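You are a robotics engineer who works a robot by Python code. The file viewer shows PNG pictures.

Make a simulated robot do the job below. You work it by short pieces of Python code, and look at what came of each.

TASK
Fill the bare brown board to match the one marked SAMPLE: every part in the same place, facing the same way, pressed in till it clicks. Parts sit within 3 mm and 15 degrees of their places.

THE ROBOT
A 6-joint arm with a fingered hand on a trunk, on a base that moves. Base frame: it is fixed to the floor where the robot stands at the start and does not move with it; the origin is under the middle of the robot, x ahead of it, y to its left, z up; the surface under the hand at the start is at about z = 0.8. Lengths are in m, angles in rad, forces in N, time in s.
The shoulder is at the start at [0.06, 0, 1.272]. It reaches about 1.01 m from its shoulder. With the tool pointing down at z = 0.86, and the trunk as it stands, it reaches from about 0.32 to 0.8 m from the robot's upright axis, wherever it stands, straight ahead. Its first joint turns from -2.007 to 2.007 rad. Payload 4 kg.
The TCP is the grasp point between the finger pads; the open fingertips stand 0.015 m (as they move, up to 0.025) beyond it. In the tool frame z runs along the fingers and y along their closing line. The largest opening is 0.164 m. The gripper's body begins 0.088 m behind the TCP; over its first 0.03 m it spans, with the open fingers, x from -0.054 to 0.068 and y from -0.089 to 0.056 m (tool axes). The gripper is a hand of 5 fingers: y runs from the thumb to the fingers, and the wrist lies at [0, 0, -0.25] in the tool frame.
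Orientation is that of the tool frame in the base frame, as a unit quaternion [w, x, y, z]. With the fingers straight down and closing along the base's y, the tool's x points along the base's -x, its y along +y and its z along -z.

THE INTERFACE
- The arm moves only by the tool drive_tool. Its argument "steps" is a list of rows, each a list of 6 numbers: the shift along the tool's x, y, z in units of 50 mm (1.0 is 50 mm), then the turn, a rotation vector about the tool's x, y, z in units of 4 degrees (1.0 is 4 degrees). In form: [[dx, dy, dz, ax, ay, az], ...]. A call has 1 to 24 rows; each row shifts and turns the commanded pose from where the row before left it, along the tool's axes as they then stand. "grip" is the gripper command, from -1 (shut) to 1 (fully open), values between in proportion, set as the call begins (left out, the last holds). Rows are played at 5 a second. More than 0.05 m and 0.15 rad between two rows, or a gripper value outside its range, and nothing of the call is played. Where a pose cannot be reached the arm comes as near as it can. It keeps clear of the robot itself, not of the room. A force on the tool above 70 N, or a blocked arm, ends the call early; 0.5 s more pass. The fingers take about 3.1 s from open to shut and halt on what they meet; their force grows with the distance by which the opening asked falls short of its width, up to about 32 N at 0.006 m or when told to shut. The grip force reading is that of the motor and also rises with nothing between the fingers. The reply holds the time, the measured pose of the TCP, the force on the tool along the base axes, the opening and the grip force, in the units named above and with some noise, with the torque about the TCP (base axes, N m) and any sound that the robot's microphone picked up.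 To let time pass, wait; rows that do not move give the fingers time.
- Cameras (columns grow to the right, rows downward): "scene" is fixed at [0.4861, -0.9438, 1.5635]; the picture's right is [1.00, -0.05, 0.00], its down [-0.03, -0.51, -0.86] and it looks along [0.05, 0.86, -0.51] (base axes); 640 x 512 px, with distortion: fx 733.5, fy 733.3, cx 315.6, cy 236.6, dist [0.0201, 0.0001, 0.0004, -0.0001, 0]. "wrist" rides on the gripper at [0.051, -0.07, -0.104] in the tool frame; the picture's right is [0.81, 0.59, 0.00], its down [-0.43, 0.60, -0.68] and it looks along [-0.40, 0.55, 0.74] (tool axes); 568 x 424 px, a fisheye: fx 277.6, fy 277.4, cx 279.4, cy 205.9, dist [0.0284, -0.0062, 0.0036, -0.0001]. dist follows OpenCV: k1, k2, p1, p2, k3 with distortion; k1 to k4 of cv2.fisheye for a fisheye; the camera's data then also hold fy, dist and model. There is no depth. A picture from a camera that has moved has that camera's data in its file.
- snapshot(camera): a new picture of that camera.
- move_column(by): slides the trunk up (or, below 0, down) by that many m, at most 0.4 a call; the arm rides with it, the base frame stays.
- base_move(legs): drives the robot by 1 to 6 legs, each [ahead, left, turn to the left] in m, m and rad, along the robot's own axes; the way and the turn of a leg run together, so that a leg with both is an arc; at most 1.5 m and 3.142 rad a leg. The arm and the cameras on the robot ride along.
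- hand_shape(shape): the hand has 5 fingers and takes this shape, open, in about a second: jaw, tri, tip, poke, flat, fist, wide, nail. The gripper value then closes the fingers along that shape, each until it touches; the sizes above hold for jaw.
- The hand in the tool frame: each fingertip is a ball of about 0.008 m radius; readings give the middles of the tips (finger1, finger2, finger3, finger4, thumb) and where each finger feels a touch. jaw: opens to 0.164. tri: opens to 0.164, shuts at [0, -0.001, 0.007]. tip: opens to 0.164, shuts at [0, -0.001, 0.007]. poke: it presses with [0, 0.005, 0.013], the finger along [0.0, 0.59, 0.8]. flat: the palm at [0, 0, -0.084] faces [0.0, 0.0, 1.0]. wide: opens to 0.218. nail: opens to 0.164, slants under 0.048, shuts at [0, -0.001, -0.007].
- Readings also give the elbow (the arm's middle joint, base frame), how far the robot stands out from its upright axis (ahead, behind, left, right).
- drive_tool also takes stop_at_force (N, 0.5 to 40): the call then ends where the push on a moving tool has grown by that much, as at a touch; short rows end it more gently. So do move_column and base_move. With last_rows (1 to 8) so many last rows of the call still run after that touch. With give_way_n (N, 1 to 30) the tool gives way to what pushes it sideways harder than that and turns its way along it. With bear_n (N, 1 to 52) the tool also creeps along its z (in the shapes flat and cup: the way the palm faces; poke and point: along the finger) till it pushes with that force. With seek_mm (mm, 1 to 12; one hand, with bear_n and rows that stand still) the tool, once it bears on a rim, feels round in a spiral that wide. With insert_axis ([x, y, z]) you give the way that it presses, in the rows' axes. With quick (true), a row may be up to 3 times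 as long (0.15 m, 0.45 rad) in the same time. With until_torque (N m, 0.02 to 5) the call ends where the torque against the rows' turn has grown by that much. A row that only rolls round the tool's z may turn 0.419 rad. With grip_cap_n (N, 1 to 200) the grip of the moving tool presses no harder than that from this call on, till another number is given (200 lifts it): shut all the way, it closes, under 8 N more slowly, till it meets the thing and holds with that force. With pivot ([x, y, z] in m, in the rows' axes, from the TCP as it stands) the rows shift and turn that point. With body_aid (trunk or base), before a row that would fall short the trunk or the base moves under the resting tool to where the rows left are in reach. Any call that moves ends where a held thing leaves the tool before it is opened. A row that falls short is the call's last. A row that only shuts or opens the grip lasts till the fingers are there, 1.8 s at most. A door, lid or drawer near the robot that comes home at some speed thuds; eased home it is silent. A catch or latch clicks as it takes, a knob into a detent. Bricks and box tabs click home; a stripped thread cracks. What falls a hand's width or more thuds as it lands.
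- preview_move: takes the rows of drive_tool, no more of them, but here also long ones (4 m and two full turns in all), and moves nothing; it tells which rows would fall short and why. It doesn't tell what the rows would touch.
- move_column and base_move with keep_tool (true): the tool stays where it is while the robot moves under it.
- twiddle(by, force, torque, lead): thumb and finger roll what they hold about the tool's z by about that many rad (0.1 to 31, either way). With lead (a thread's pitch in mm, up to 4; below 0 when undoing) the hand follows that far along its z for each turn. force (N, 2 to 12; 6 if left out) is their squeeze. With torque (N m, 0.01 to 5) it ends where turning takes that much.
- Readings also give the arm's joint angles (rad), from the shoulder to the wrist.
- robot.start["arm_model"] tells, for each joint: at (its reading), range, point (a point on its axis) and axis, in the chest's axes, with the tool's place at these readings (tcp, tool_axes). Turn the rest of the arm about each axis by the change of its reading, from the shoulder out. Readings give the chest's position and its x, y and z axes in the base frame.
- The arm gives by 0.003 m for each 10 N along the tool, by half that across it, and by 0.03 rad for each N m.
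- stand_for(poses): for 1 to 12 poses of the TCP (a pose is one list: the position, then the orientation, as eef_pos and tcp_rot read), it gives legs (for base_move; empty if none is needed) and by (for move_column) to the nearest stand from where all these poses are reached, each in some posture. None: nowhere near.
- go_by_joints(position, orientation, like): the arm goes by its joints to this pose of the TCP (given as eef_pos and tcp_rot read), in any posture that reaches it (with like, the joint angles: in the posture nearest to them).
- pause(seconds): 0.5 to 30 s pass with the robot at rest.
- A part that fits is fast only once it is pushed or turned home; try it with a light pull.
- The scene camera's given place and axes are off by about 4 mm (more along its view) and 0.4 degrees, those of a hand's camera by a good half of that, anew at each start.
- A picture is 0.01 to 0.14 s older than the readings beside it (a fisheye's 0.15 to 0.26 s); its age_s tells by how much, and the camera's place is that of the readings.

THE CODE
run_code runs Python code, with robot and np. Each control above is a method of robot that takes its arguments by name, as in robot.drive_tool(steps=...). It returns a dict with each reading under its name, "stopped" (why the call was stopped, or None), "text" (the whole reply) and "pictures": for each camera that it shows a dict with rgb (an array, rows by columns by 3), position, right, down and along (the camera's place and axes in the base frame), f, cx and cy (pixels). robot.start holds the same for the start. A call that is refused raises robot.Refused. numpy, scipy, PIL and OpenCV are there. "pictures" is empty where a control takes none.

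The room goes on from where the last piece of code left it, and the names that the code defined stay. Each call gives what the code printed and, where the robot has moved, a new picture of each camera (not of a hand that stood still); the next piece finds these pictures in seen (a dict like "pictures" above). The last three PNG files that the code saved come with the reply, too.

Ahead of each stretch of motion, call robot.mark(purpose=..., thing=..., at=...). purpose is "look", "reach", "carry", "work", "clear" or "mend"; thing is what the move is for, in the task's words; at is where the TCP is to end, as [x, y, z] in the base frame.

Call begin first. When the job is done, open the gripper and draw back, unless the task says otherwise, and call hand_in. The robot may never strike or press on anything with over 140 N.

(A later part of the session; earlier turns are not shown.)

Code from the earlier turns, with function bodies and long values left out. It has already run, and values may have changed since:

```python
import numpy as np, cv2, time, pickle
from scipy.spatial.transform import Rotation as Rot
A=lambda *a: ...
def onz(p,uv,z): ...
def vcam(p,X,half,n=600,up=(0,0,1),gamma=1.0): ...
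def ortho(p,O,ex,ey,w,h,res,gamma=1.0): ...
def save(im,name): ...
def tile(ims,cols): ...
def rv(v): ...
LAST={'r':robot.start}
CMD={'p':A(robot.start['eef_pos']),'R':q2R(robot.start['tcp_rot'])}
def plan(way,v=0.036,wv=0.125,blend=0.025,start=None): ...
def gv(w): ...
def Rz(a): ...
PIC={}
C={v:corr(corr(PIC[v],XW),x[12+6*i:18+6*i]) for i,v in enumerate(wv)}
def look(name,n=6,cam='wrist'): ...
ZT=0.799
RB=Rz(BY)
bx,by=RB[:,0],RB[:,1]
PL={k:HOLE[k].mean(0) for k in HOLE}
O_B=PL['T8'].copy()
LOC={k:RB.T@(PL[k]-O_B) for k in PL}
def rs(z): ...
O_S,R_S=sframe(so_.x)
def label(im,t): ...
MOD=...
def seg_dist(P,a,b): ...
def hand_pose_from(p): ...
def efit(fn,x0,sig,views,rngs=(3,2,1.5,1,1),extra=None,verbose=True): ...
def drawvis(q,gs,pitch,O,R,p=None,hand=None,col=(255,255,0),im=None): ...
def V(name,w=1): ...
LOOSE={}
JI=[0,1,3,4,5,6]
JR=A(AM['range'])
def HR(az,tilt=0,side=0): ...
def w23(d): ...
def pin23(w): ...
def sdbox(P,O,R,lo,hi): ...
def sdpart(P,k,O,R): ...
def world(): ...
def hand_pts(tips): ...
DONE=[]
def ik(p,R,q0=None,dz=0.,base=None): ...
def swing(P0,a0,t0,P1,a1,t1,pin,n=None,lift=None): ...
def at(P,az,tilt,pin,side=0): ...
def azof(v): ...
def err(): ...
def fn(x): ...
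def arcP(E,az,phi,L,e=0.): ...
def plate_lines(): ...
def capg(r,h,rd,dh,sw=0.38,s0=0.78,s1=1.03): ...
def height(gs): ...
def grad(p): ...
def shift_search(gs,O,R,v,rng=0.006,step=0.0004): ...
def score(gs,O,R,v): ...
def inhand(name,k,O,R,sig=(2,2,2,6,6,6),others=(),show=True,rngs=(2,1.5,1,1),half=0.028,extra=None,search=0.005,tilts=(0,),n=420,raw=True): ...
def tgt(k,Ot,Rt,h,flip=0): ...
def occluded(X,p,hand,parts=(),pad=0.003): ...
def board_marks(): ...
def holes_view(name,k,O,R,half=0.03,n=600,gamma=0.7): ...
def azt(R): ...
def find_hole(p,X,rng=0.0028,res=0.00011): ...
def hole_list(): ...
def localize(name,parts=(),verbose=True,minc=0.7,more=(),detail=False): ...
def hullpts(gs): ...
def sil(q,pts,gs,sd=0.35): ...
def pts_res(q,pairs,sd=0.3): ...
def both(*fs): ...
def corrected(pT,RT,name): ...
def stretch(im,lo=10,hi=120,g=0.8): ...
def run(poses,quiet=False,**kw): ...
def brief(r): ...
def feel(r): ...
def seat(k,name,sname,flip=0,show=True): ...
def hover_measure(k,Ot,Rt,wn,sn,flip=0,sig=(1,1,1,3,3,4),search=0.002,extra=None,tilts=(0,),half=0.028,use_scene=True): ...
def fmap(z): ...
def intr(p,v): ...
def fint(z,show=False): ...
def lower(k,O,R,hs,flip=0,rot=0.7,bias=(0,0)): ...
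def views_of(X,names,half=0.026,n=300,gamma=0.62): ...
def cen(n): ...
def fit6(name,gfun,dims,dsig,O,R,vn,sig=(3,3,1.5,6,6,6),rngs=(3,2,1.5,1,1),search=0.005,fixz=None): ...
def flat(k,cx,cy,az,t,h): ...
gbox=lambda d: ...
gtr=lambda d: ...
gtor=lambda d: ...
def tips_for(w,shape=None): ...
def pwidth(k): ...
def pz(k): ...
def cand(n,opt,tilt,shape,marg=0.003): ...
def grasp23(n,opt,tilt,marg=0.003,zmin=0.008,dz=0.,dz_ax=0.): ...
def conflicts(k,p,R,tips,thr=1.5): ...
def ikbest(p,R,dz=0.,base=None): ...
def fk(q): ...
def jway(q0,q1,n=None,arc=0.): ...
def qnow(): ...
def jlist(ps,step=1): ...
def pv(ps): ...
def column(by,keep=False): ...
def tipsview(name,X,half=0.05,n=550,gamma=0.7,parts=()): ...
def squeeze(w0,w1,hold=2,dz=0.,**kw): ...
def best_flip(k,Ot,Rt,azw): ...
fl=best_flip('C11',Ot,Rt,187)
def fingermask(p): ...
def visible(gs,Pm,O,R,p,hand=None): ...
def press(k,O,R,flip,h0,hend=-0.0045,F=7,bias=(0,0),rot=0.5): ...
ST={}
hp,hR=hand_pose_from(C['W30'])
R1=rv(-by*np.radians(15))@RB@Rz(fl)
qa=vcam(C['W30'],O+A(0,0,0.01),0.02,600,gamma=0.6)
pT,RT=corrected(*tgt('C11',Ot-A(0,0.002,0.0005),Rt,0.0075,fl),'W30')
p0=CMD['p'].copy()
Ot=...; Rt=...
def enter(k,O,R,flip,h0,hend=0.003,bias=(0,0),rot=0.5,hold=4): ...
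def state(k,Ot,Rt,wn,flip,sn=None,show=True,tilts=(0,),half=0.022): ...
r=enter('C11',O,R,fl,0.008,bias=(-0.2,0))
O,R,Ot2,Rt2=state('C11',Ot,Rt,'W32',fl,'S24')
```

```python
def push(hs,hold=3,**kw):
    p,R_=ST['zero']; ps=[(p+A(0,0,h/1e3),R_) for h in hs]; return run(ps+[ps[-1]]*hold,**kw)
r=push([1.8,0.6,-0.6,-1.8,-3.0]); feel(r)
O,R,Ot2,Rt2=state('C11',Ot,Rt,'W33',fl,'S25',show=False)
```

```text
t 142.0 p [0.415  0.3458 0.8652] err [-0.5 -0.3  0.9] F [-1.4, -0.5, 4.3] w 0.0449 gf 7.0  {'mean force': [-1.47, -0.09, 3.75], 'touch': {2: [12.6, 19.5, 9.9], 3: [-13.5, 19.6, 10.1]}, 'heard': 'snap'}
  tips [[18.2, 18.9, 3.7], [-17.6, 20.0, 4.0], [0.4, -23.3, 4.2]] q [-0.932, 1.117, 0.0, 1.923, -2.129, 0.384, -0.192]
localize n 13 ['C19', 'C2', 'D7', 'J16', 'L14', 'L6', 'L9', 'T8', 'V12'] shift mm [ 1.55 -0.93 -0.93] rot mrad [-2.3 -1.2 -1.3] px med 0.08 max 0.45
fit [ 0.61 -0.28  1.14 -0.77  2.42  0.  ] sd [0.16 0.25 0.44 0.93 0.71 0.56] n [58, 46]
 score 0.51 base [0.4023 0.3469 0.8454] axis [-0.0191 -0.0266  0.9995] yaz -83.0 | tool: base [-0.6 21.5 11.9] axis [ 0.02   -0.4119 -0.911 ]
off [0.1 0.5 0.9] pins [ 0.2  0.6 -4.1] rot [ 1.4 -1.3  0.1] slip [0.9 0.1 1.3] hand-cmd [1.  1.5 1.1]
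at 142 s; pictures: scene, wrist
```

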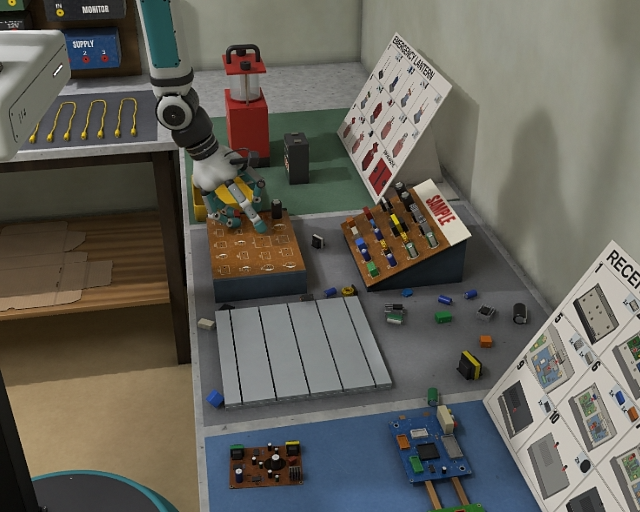

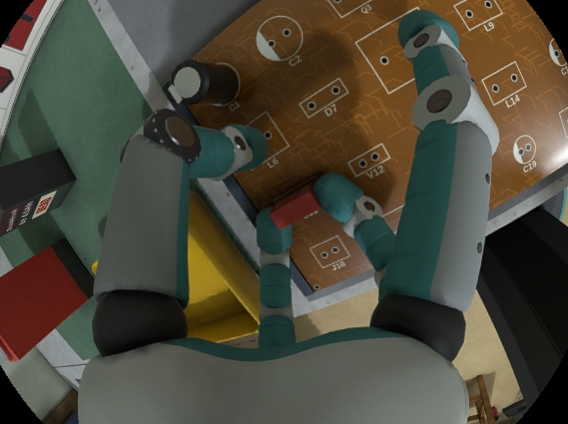

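```python
r=push([-1.2,0.1,0.8],hold=3); feel(r)
```

```text
t 143.3 p [0.4145 0.3461 0.8676] err [-1.   0.  -0.5] F [-0.7, -0.7, -1.2] w 0.0441 gf 6.9  {'mean force': [-0.77, 0.31, -0.36], 'touch': {2: [12.5, 20.2, 4.7], 3: [-13.8, 22.2, 11.0]}}
  tips [[17.9, 20.2, 5.1], [-18.6, 20.5, 4.9], [0.4, -23.3, 4.2]] q [-0.932, 1.112, 0.0, 1.927, -2.128, 0.386, -0.194]
at 143 s; pictures: scene, wrist
```

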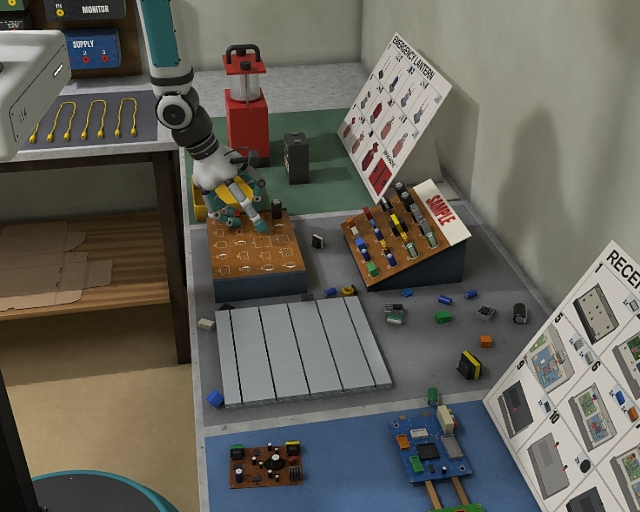

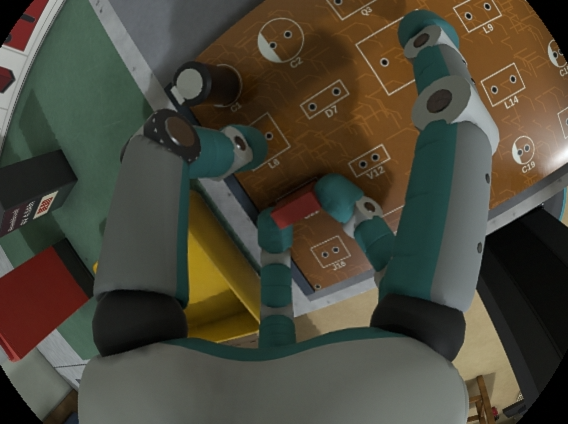

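```python
def pull(h,k=1.3,goal=1.7,Fz=None):
    for i in range(4):
        if Fz is not None: h+=float(np.clip((Fz+goal)/k,0.4,4))
        r=push([h],hold=3); Fz=r['mean force'][2]
        if r.get('heard'): print('!!! heard',r['heard']); return False
        if Fz<-1.1: print('  holds at %.1f N'%-Fz); ST['h']=h; ST['Fz']=Fz; return True
    print('!!! no pull force'); return False
def release23(d,marg=0.003,up=0.0):
    """open a two-finger pinch, keeping the tips on their line"""
    wc=w23(d); y0=np.mean(A(LAST['r']['fingertips'])[[1,2],1]); Rc=CMD['R']; p0=CMD['p']+A(0,0,min(ST.get('Fz',0),0)/1.3e3); ST['Fz']=0
    d1=-Rc[:,1]*(pin23(wc)[1]-y0)
    r=run([(p0+d1*s,Rc) for s in (0.55,1)],grip=gv(wc-0.001),quiet=True); h=[r.get('heard')]
    wo=w23(d+2*marg); d2=-Rc[:,1]*(pin23(wo)[1]-pin23(wc)[1])
    r=run([(p0+d1+d2*s+A(0,0,0.002*s+up*s),Rc) for s in (0.6,1)],grip=gv(wo)); print('  heard',h); return r
ok=pull(0.8,k=1.1,Fz=-0.36)
if ok:
    robot.mark(purpose='clear',thing='red capacitor C11',at=list(CMD['p']+A(0,0,0.03)))
    r=release23(0.0255); feel(r); DONE.append('C11')
    look('W34',6); localize('W34'); x=seat('C11','W34',None,fl)
```

```text
t 144.2 p [0.4155 0.3459 0.868 ] err [-0.  -0.2 -1.3] F [-0.2, 0.3, -2.8] w 0.0441 gf 6.8  {'mean force': [0.04, 0.52, -2.61], 'touch': {2: [11.8, 21.1, 5.0], 3: [-14.5, 22.0, 10.8]}}
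  holds at 2.6 N
t 146.0 p [0.4258 0.3463 0.8745] err [-0.5 -0.8  0.1] F [-0.2, -0.1, 3.0] w 0.0689 gf 0.0  {'touch': {2: [20.9, 37.8, 14.6], 3: [-26.1, 38.4, 13.4]}}
  heard [None]
  tips [[25.1, 34.8, 6.1], [-25.3, 36.2, 6.0], [-0.6, -40.6, 6.2]] q [-0.913, 1.094, 0.0, 1.92, -2.096, 0.37, -0.248]
localize n 14 ['C19', 'C2', 'D7', 'J16', 'L14', 'L6', 'Q3', 'T8', 'V12'] shift mm [2.28 0.17 0.03] rot mrad [-2.1 -1.4  1.5] px med 0.10 max 0.54
seat C11 gap 1.2 tilt 0.1 -0.9 off 0.1 -0.0 yaw -0.1 score 0.61
at 146 s; pictures: scene, wrist, a.png
```

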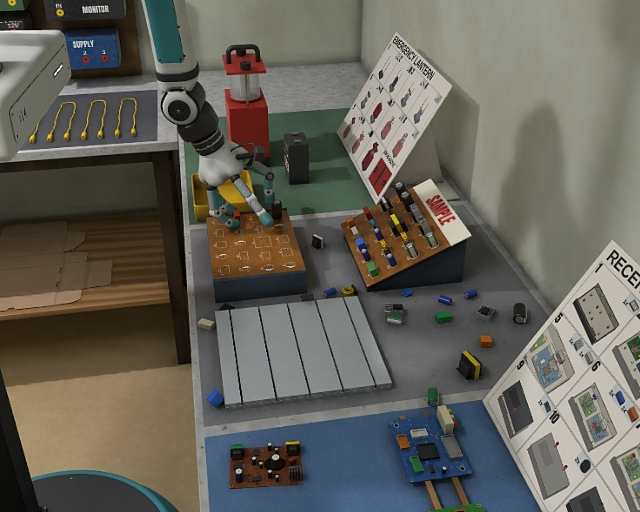

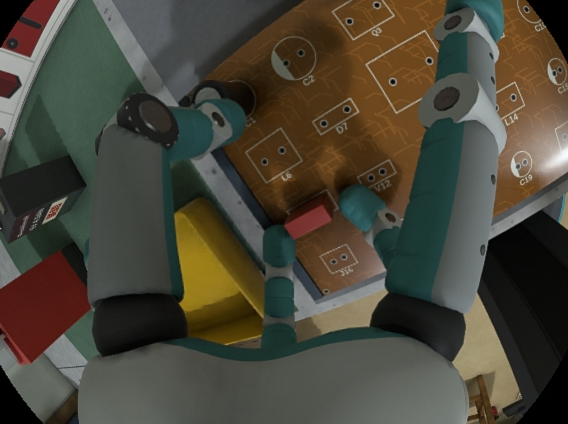

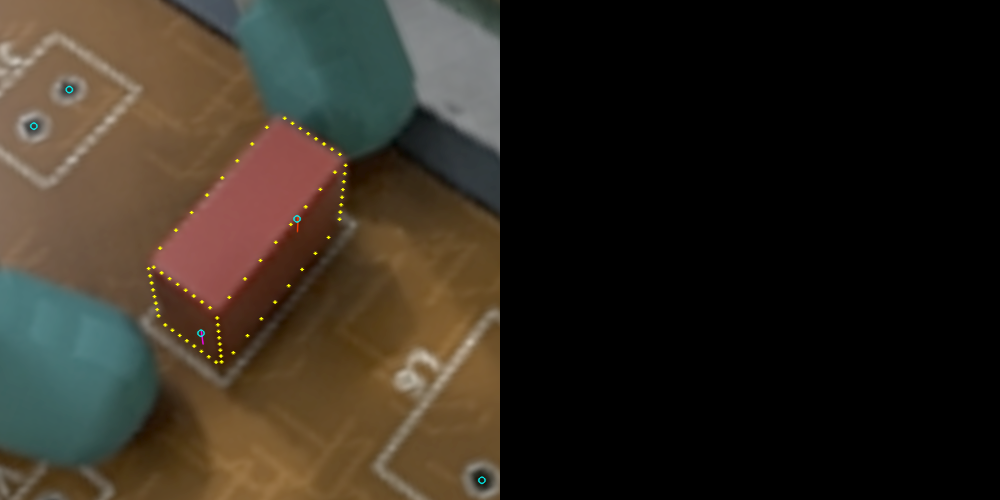

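```python
for k in ('C11','J16','K18','F17'):
    def fn(x): return MOD[k]['g'],O_S+R_S@(LOC[k]+A(x[1],x[2],x[0])/1e3),R_S
    print(k,end=' '); efit(fn,[0.5,0,0],[2,0.3,0.3],[V('W3')],rngs=(2,1.5,1,1))
a=ortho(C['W4'],(0.87,0.05,ZT),-by,-bx,0.3,0.24,0.0005,0.7)
b=ortho(C['W12'],(0.68,-0.17,ZT),-by,-bx,0.15,0.12,0.00025,0.7)
c_=ortho(C['W6'],(0.73,0.14,ZT),-by,-bx,0.3,0.24,0.0005,0.7)
d=vcam(C['S2'],(0.70,-0.16,0.81),0.05,480,gamma=0.7)['rgb']
save(tile([a,b,c_,d],2),'a.png')
print(onz(C['S2'],(446,430),ZT),onz(C['S2'],(440,406),0.82),onz(C['S2'],(545,305),ZT),onz(C['S2'],(463,281),ZT),onz(C['S2'],(367,291),ZT))
```

```text
C11 fit [ 0.37 -0.23  0.13] sd [0.54 0.19 0.23] n [72]
J16 fit [-0.15 -0.09 -0.09] sd [0.56 0.13 0.27] n [71]
K18 fit [ 1.8  -0.08  0.1 ] sd [0.99 0.17 0.08] n [72]
F17 fit [ 0.8   0.02 -0.13] sd [0.77 0.14 0.22] n [70]
[ 0.7107 -0.1991  0.799 ] [ 0.7059 -0.173   0.82  ] [0.9487 0.0848 0.799 ] [0.8227 0.1688 0.799 ] [0.6413 0.1489 0.799 ]
at 146 s; pictures: a.png
```

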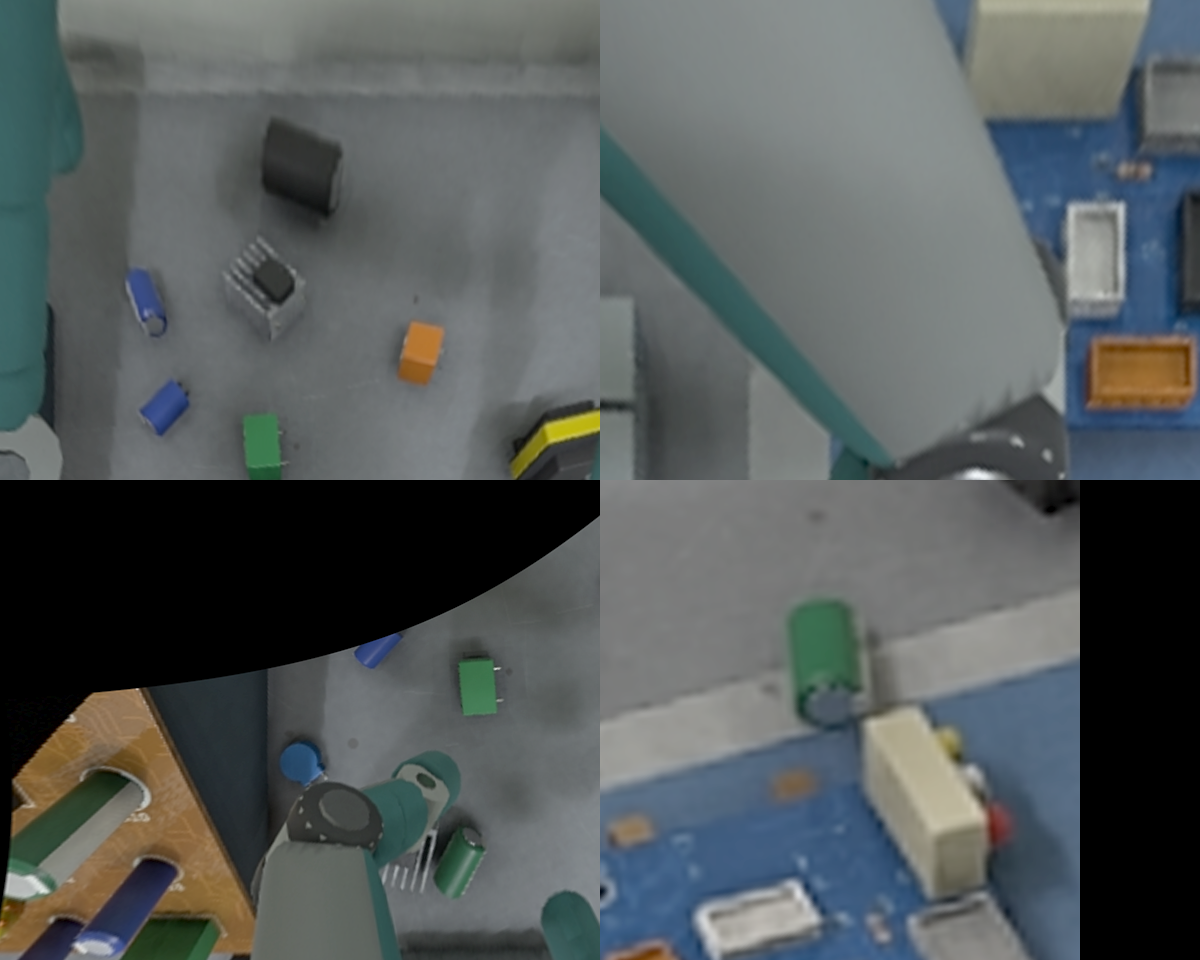

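```python
import inspect
names=[n for n,v in globals().items() if callable(v) and getattr(v,'__module__',None) in ('__main__',None,'builtins') or (inspect.isfunction(v))]
look('S26',8,'scene'); look('W35',6)
im=C['S26']['rgb']; save(cv2.resize(im,None,fx=2.5,fy=2.5,interpolation=cv2.INTER_CUBIC),'a.png')
save(cv2.resize(C['W35']['rgb'],None,fx=2,fy=2,interpolation=cv2.INTER_CUBIC),'b.png')
print(list(C.keys()))
print(LAST['r']['text'])
```

```text
['W0', 'W1', 'W2', 'W3', 'W4', 'W5', 'S0', 'S1', 'S2', 'S3', 'W6', 'S4', 'W7', 'W8', 'W9', 'W10', 'S5', 'W11', 'S6', 'W12', 'S7', 'W13', 'S8', 'W14', 'S9', 'W15', 'S10', 'W16', 'S11', 'W17', 'S12', 'W18', 'S13', 'W19', 'S14', 'W20', 'S15', 'W21', 'S16', 'W22', 'W23', 'S17', 'W24', 'S18', 'W25', 'W26', 'S19', 'W27', 'S20', 'W28', 'W29', 'S21', 'W30', 'S22', 'W31', 'S23', 'W32', 'S24', 'W33', 'S25', 'W34', 'S26', 'W35']
t: 146.0
eef_pos: [0.4258, 0.3463, 0.8745]
tcp_rot: [-0.165, 0.722, -0.656, 0.147]
wrist_force: [-0.2, -0.1, 3.0]
moment: [0.02, 0.08, 0.03]
width: 0.0689
grasp_force: 0.0
shape: tip
fingertips: [[0.1102, -0.035, -0.0076], [0.0251, 0.0348, 0.0061], [-0.0253, 0.0362, 0.006], [-0.1116, -0.0371, -0.0114], [-0.0006, -0.0406, 0.0062]]
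touch: [-, [0.0209, 0.0378, 0.0146], [-0.0261, 0.0384, 0.0134], -, -]
joint angles: [-0.913, 1.094, 0.0, 1.92, -2.096, 0.37, -0.248]
elbow: [0.2643, 0.263, 1.501]
joints allow a turn about the tool's z of: [3.316, -2.793]
trunk travel left (down, up): [-0.899, 0.091]
robot x, y, heading: [0.0, 0.0025, -0.002]
stands out: [0.483, 0.308, 0.474, 0.308]
chest position: [0.0007, 0.0029, 1.3699]
chest axes: [[1.0, 0.0, -0.0009], [0.0, 1.0, -0.0024], [0.0009, 0.0024, 1.0]]
at 146 s; pictures: a.png, b.png
```

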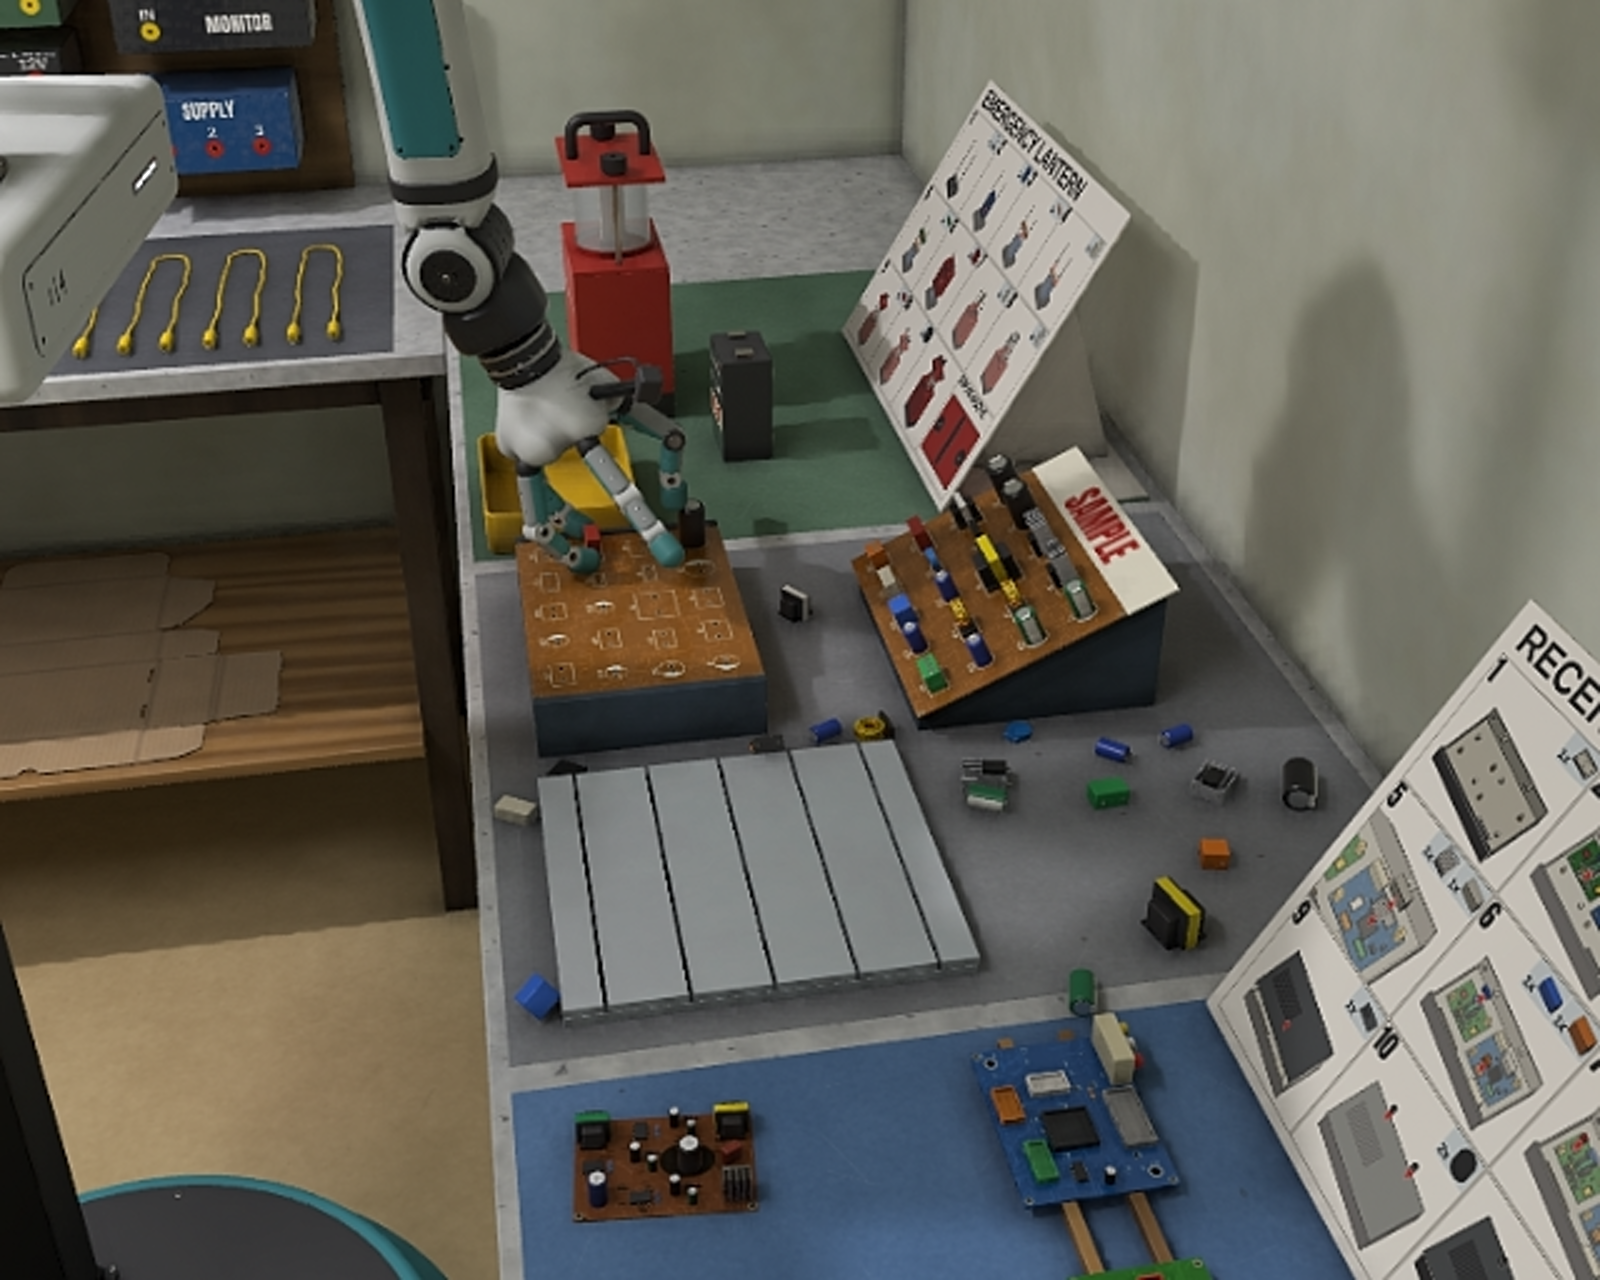

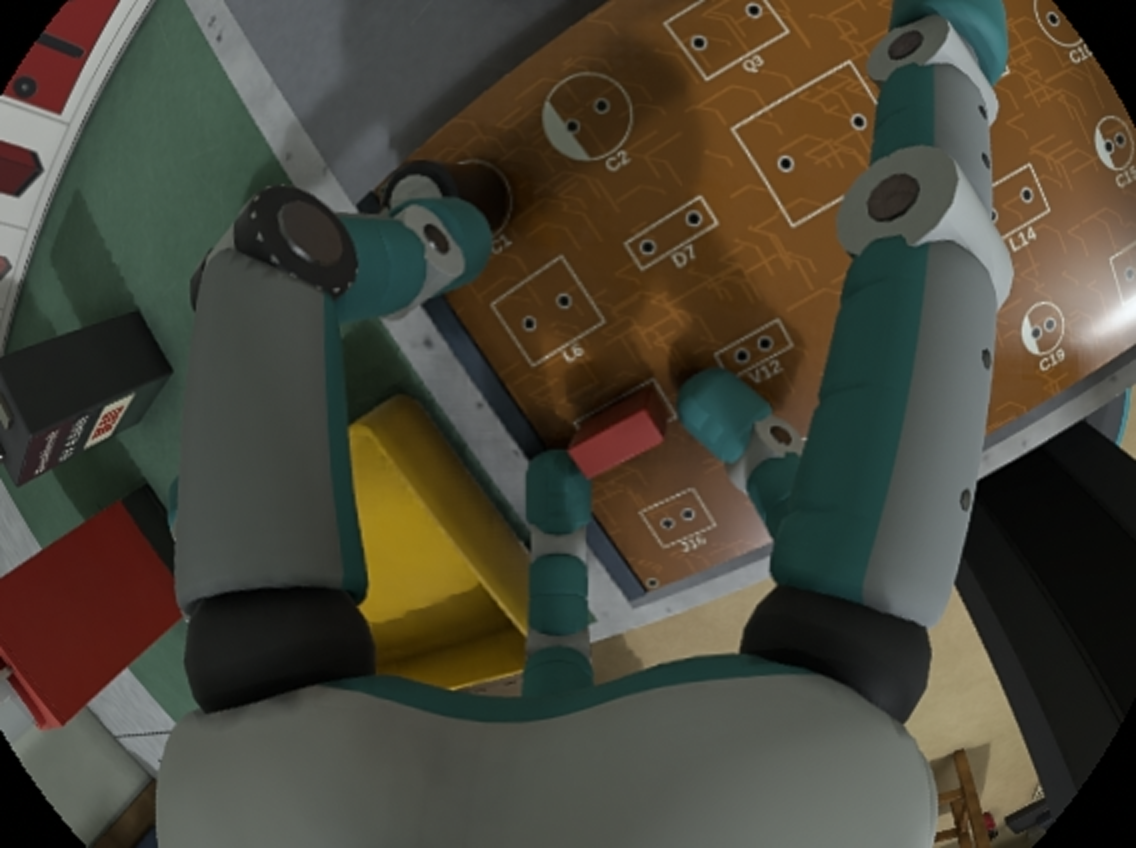

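```python
def insP(k,az,tilt,d=None,z=None,marg=0.002):
    d=d or pwidth(k); z=z or pz(k); wo=w23(d+2*marg); P=PL[k]+A(0,0,z)
    p,R=at(P,az,tilt,pin23(wo)); Pp,r,nm=hand_pts(tips_for(wo,'tip')); out={}
    X=np.concatenate([p+A(0,0,h)+Pp@R.T for h in (0,0.008,0.016,0.03)]); rr=np.tile(r,4)
    for j in PL:
        if j==k: continue
        e=(sdpart(X,j,PL[j],RB)-rr).min()*1e3
        if e<1.5: out[j]=round(float(e))
    b=(sdbox(X,O_B,RB,(-0.1,-0.121,-0.05),(0.064,0.121,0))-rr).min()*1e3
    if b<1.0: out['board']=round(float(b),1)
    return out
for k in PL:
    if k in DONE: continue
    print(k,'d',round(pwidth(k)*1e3,1),'pz',round(pz(k)*1e3,1))
    for az in (187,7):
        print('   ',az,{t:insP(k,az,t) for t in (20,32,42,50)})
```

```text
C2 d 20.6 pz 27.7
    187 {20: {'C1': 1}, 32: {'C1': 1}, 42: {}, 50: {'T8': -1}}
    7 {20: {'C1': 1}, 32: {'C1': 1}, 42: {'C1': 1}, 50: {}}
Q3 d 23.0 pz 23.5
    187 {20: {}, 32: {}, 42: {}, 50: {}}
    7 {20: {}, 32: {}, 42: {}, 50: {}}
Q4 d 23.0 pz 23.5
    187 {20: {}, 32: {}, 42: {'T8': 1}, 50: {'T8': -4, 'C10': 0}}
    7 {20: {}, 32: {}, 42: {}, 50: {}}
C5 d 14.8 pz 19.8
    187 {20: {}, 32: {}, 42: {'L9': 0}, 50: {'L9': -5}}
    7 {20: {}, 32: {}, 42: {}, 50: {}}
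L6 d 23.5 pz 15.8
    187 {20: {'D7': 0}, 32: {'D7': 0}, 42: {'D7': 0}, 50: {'D7': 0, 'V12': 0}}
    7 {20: {'C2': 1, 'D7': 0}, 32: {'C2': -7, 'D7': 0}, 42: {'C2': -10, 'D7': 0}, 50: {'C2': -13, 'D7': 0}}
D7 d 21.5 pz 13.0
    187 {20: {'L6': -1, 'T8': -1}, 32: {'L6': 0, 'T8': -1}, 42: {'L6': 0, 'T8': 0, 'C11': -1, 'C13': -1}, 50: {'L6': 0, 'T8': 0, 'C11': -6, 'C13': -5}}
    7 {20: {'C1': -1, 'Q3': 1, 'L6': -1, 'T8': -1}, 32: {'C1': -7, 'Q3': -7, 'L6': 0, 'T8': -1}, 42: {'C1': -12, 'Q3': -10, 'L6': 0, 'T8': 0}, 50: {'C1': -12, 'Q3': -12, 'L6': 0, 'T8': 0}}
T8 d 35.7 pz 22.4
    187 {20: {}, 32: {}, 42: {}, 50: {'L14': 1}}
    7 {20: {}, 32: {}, 42: {'C2': -2, 'Q4': -1}, 50: {'C2': -6, 'Q4': -5}}
L9 d 20.7 pz 14.2
    187 {20: {'T8': 0}, 32: {'T8': 1}, 42: {'T8': 1, 'C15': -3}, 50: {'T8': 1, 'C15': -8}}
    7 {20: {'T8': 0}, 32: {'Q3': 1, 'C5': 0, 'T8': 1}, 42: {'Q3': -4, 'C5': -6, 'T8': 1}, 50: {'Q3': -4, 'C5': -10, 'T8': 1}}
C10 d 14.8 pz 19.8
    187 {20: {}, 32: {}, 42: {}, 50: {'L14': 1}}
    7 {20: {}, 32: {'Q4': 0}, 42: {'Q4': -4}, 50: {'Q4': -8}}
V12 d 18.1 pz 11.2
    187 {20: {'C11': 0}, 32: {'C11': 1}, 42: {'C11': 1, 'J16': 1, 'K18': -2}, 50: {'C11': 1, 'J16': -3, 'K18': -6}}
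    7 {20: {'C11': 0}, 32: {'L6': 1, 'T8': -6, 'C11': 0}, 42: {'L6': -5, 'T8': -10, 'C11': 1}, 50: {'C1': 1, 'L6': -9, 'T8': -11, 'C11': 1}}
C13 d 12.0 pz 16.3
    187 {20: {'T8': -2}, 32: {}, 42: {'C19': -1}, 50: {'F17': 1, 'C19': -4}}
    7 {20: {}, 32: {'T8': 0}, 42: {'T8': -3}, 50: {'D7': -3, 'T8': -3}}
L14 d 20.7 pz 14.2
    187 {20: {}, 32: {}, 42: {'J20': 0}, 50: {'K18': -1, 'J20': -4}}
    7 {20: {}, 32: {'T8': -2}, 42: {'T8': -9, 'C10': -1}, 50: {'T8': -11, 'C10': -4}}
C15 d 12.0 pz 16.3
    187 {20: {'C10': 1}, 32: {}, 42: {}, 50: {}}
    7 {20: {}, 32: {}, 42: {'L9': -4}, 50: {'L9': -8}}
J16 d 16.9 pz 10.8
    187 {20: {'F17': 1}, 32: {'F17': 1}, 42: {'F17': 1}, 50: {'F17': 1}}
    7 {20: {'F17': 1}, 32: {'F17': 1}, 42: {'V12': 1, 'F17': 1}, 50: {'V12': -2, 'F17': 1}}
F17 d 25.6 pz 8.4
    187 {20: {'J16': 0, 'board': 0.4}, 32: {'J16': 0, 'board': 0.4}, 42: {'J16': 0, 'board': 0.4}, 50: {'J16': 1, 'board': 0.4}}
    7 {20: {'J16': 0, 'board': 0.4}, 32: {'C11': 1, 'C13': 1, 'J16': 0, 'board': 0.4}, 42: {'C11': -5, 'C13': -4, 'J16': 0, 'board': 0.4}, 50: {'T8': 0, 'C11': -10, 'C13': -5, 'J16': 1, 'board': 0.4}}
K18 d 18.2 pz 10.6
    187 {20: {}, 32: {}, 42: {}, 50: {}}
    7 {20: {}, 32: {'L14': 1}, 42: {'V12': -3, 'L14': -3}, 50: {'V12': -6, 'L14': -6}}
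C19 d 12.0 pz 16.3
    187 {20: {}, 32: {}, 42: {}, 50: {}}
    7 {20: {}, 32: {}, 42: {'C13': 0}, 50: {'T8': 1, 'C13': -3}}
J20 d 24.3 pz 10.8
    187 {20: {}, 32: {}, 42: {}, 50: {}}
    7 {20: {}, 32: {'L14': -1}, 42: {'L14': -6}, 50: {'L14': -10}}
at 146 s; pictures: none, as the robot has not moved
```

```python
_world0=world
def world():
    W=_world0()
    W['pcb']=lambda P:np.minimum(sdbox(P,A(0.70,-0.16,ZT),RB,(-0.085,-0.2,0),(0.012,0,0.010)),sdbox(P,A(0.713,-0.183,ZT),RB,(-0.009,-0.022,0),(0.016,0.022,0.027)))
    return W
def partpts(k,O,R):
    return O+hullpts(MOD[k]['g'])@R.T
def sdpins(P,k,O,R):
    d=sdpart(P,k,O,R)
    for s in (-1,1): d=np.minimum(d,seg_dist(P,O+R@A(0,s*MOD[k]['pitch']/2e3,0),O+R@A(0,s*MOD[k]['pitch']/2e3,-0.005))-0.0006)
    return d
def fetch_cands(n,skip=(),marg=0.0025,types=('P','T')):
    o=LOOSE[n]; k=o['k']; O,R=o['O'],o['R']; h=height(MOD[k]['g'])/1e3; a0=azof(R[:,2]); W=world(); out=[]
    for s in (n,'table')+tuple(skip): W.pop(s,None)
    cen=O+R[:,2]*h/2; near={kk:f for kk,f in W.items() if f(cen[None])[0]<0.24}
    def ev(typ,P,az,tilt,side,lab):
        Rh=HR(az,tilt,side); idx=[1,2] if typ=='P' else [1,2,4]; wc=None
        for w in np.arange(0.004,0.13,0.002):
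            T=tips_for(w,'tip'); pin=pin23(w) if typ=='P' else A(0,0,0.007); X=P+(T[idx]-pin)@Rh.T; d=sdpins(X,k,O,R)-0.008
            if wc is None and d.min()>0: wc=w
            if d.min()>marg: break
        for sh in ('tip','jaw') if typ=='P' else ('tip',):
            T=tips_for(w,sh); Pp,r,nm=hand_pts(T); p=P-Rh@pin; X=p+Pp@Rh.T; lo=(X[:,2]-r).min()-ZT
            if lo<-0.0025: continue
            X=np.concatenate([X,X+A(0,0,0.015)]); rr=np.tile(r,2); best=(1,'','')
            for kk,f in near.items():
                d=f(X)-rr; i=d.argmin()
                if d[i]<best[0]: best=(d[i],kk,nm[i%len(r)])
            if sh=='jaw' and (sdpins(X,k,O,R)-rr)[[i for i in range(len(r)) if nm[i][:2] in('f1','f4')]].min()<0.004: continue
            out.append(dict(typ=typ,sh=sh,az=az%360,tilt=tilt,side=side,lab=lab,cl=round(best[0]*1e3,1),hit=best[1:],p=p,R=Rh,P=P,wc=wc,wo=w))
    for typ in types:
        if typ=='P':
            for base,nm_ in ((0,'A'),(180,'B'),(90,'L+'),(270,'L-')):
                for dl in (-20,0,20):
                    for tilt in (3,15,30,45):
                        for s in ((0.5,0.75) if base in(0,180) else (0.5,)):
                            P=O+R[:,2]*h*s; P[2]=max(P[2],ZT+0.0085); ev('P',P,a0+base+dl,tilt,0,'%s%+d s%.2f'%(nm_,dl,s))
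        else:
            for base in range(0,360,30):
                P=cen.copy(); P[2]=max(P[2],ZT+0.0085); ev('T',P,a0+base,0,0,'T%d'%base)
    return out
def reach(p,R,dzs=(0,-0.1,-0.2,-0.3),base=None):
    out=[]
    for dz in dzs:
        q1=-np.arctan2(p[1],p[0]); s=(-np.radians(azt(R)[0])-q1+np.pi)%(2*np.pi)-np.pi; best=-1
        for q4,q5 in ((0,0.7),(1.2,0.7),(-1.2,0.7)):
            q,e,m=ik(p,R,A(q1,1,0,1.3,q4,q5,s-q4),dz,base); q[6]=(q[6]+np.pi)%(2*np.pi)-np.pi; m=np.minimum(q-JR[:,0],JR[:,1]-q)[JI].min()
            if e<1e-3: best=m; break
        out.append(round(float(best),2))
    return out
FC={}
t0=time.time()
for n in ['J20','J16','hs1','hs2','grn1','grn2','blu1','blu2','blu3','blk2','V12','F17','D7','tor2']:
    FC[n]=fetch_cands(n); ok=[c_ for c_ in FC[n] if c_['cl']>1]
    print(n,'az %.0f'%azof(LOOSE[n]['R'][:,2]),len(ok),'of',len(FC[n]))
    d={}
    for c_ in ok: d.setdefault((c_['lab'].split()[0],c_['sh']),set()).add(c_['tilt'])
    print('    ',' '.join('%s%s:%s'%(a,'j' if b=='jaw' else '',','.join(map(str,sorted(v)))) for (a,b),v in d.items()))
    if not ok: print('    best',[(c_['lab'],c_['sh'],c_['tilt'],c_['cl'],c_['hit']) for c_ in sorted(FC[n],key=lambda c_:-c_['cl'])[:3]])
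print(time.time()-t0)
save(tile([label(cv2.resize(stretch(C[n]['rgb'],0,200,0.7),None,fx=1.1,fy=1.1),n) for n in ('W24','W25','W26','W27','W28','W29')],3),'a.png')
```

```text
J20 az 101 80 of 156
     A-20:3,15,30 A-20j:3,15,30 A+0:3,15,30 A+0j:3,15,30 A+20:15,30 A+20j:15,30 B-20:30,45 B-20j:30,45 B+0:30,45 B+0j:30,45 B+20j:15,30,45 B+20:30,45 L+-20:15,30 L+-20j:15,30,45 L++0j:15,30,45 L++20j:30,45 L--20j:15,30 L-+0j:15,30 L-+20:15,30 L-+20j:15,30 T30:0 T180:0 T210:0 T300:0 T330:0
J16 az 84 102 of 156
     A-20:15,30 A-20j:15,30 A+0:3,15,30,45 A+0j:3,15,30,45 A+20:3,15,30,45 A+20j:15,30,45 B-20:15,30,45 B-20j:15,30,45 B+0:15,30 B+0j:15,30 B+20:3,15,30 B+20j:3,15,30 L+-20j:15,30,45 L+-20:45 L++0:3,15,30,45 L++0j:3,15,30,45 L++20:15,30 L++20j:15,30 L--20:3,15,30 L--20j:3,15,30 L-+0:3,15 L-+20:3,15 T0:0 T30:0 T60:0 T90:0 T120:0 T150:0 T180:0 T240:0 T270:0 T300:0 T330:0
hs1 az 173 12 of 156
     L+-20:45 L++0:45 L++0j:45 L--20:15 L--20j:15 L-+0:3,15,30 L-+0j:30 L-+20:3,15 L-+20j:15
hs2 az 50 45 of 156
     A-20:3,15 A-20j:3,15 A+0:3,15 A+0j:3,15 A+20:15,30 A+20j:15,30 B-20j:30,45 B+0j:30,45 B+20j:30,45 L+-20j:15,30 L++0j:30 L++20j:15,30,45 L++20:45 L-+0:15 L-+0j:15 T0:0 T30:0
grn1 az -21 15 of 156
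     L++0:15,30 L++0j:30 L++20:3,15,30,45 L++20j:30,45 L-+0:30 L-+0j:30 L-+20:30,45 L-+20j:30,45
grn2 az -101 14 of 156
     A+20:3 A+20j:3 B-20:15,30,45 B+0:30,45 B+20j:30,45 T120:0 T270:0
blu1 az 143 0 of 156
     
    best [('B+0 s0.75', 'jaw', 45, np.float64(-3.2), ('wall', 'body.1')), ('B-20 s0.50', 'tip', 45, np.float64(-4.9), ('J20', 'f3.1')), ('B-20 s0.50', 'jaw', 45, np.float64(-4.9), ('J20', 'f3.1'))]
blu2 az -155 1 of 156
     L-+0j:3
blu3 az -149 0 of 156
     
    best [('B+0 s0.50', 'tip', 30, np.float64(-0.7), ('board', 'f1.0')), ('B+0 s0.75', 'tip', 30, np.float64(-0.7), ('board', 'f1.0')), ('B+20 s0.75', 'tip', 30, np.float64(-0.7), ('tor2', 'f3.0'))]
blk2 az -106 3 of 156
     L++0:3 L++0j:3 L++20:3
V12 az 44 0 of 156
     
    best [('B+0 s0.50', 'tip', 45, np.float64(-11.4), ('sample', 'th.1')), ('B-20 s0.50', 'tip', 45, np.float64(-12.5), ('sJ20', 'f3.2')), ('B+0 s0.75', 'tip', 45, np.float64(-12.6), ('stand', 'th.0'))]
F17 az 62 4 of 156
     L++20:30,45 L++20j:30,45
D7 az -118 0 of 156
     
    best [('B+20 s0.75', 'tip', 15, np.float64(-3.6), ('board', 'f3.2')), ('B+20 s0.75', 'jaw', 15, np.float64(-3.6), ('board', 'f3.2')), ('B+20 s0.50', 'tip', 15, np.float64(-5.6), ('board', 'f3.2'))]
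tor2 az -165 0 of 156
     
    best [('B+20 s0.75', 'jaw', 15, np.float64(-3.0), ('plate', 'f4.0')), ('B+0 s0.50', 'tip', 30, np.float64(-4.5), ('plate', 'f3.0')), ('B+0 s0.50', 'jaw', 30, np.float64(-4.5), ('plate', 'f3.0'))]
11.568817853927612
at 146 s; pictures: a.png
```

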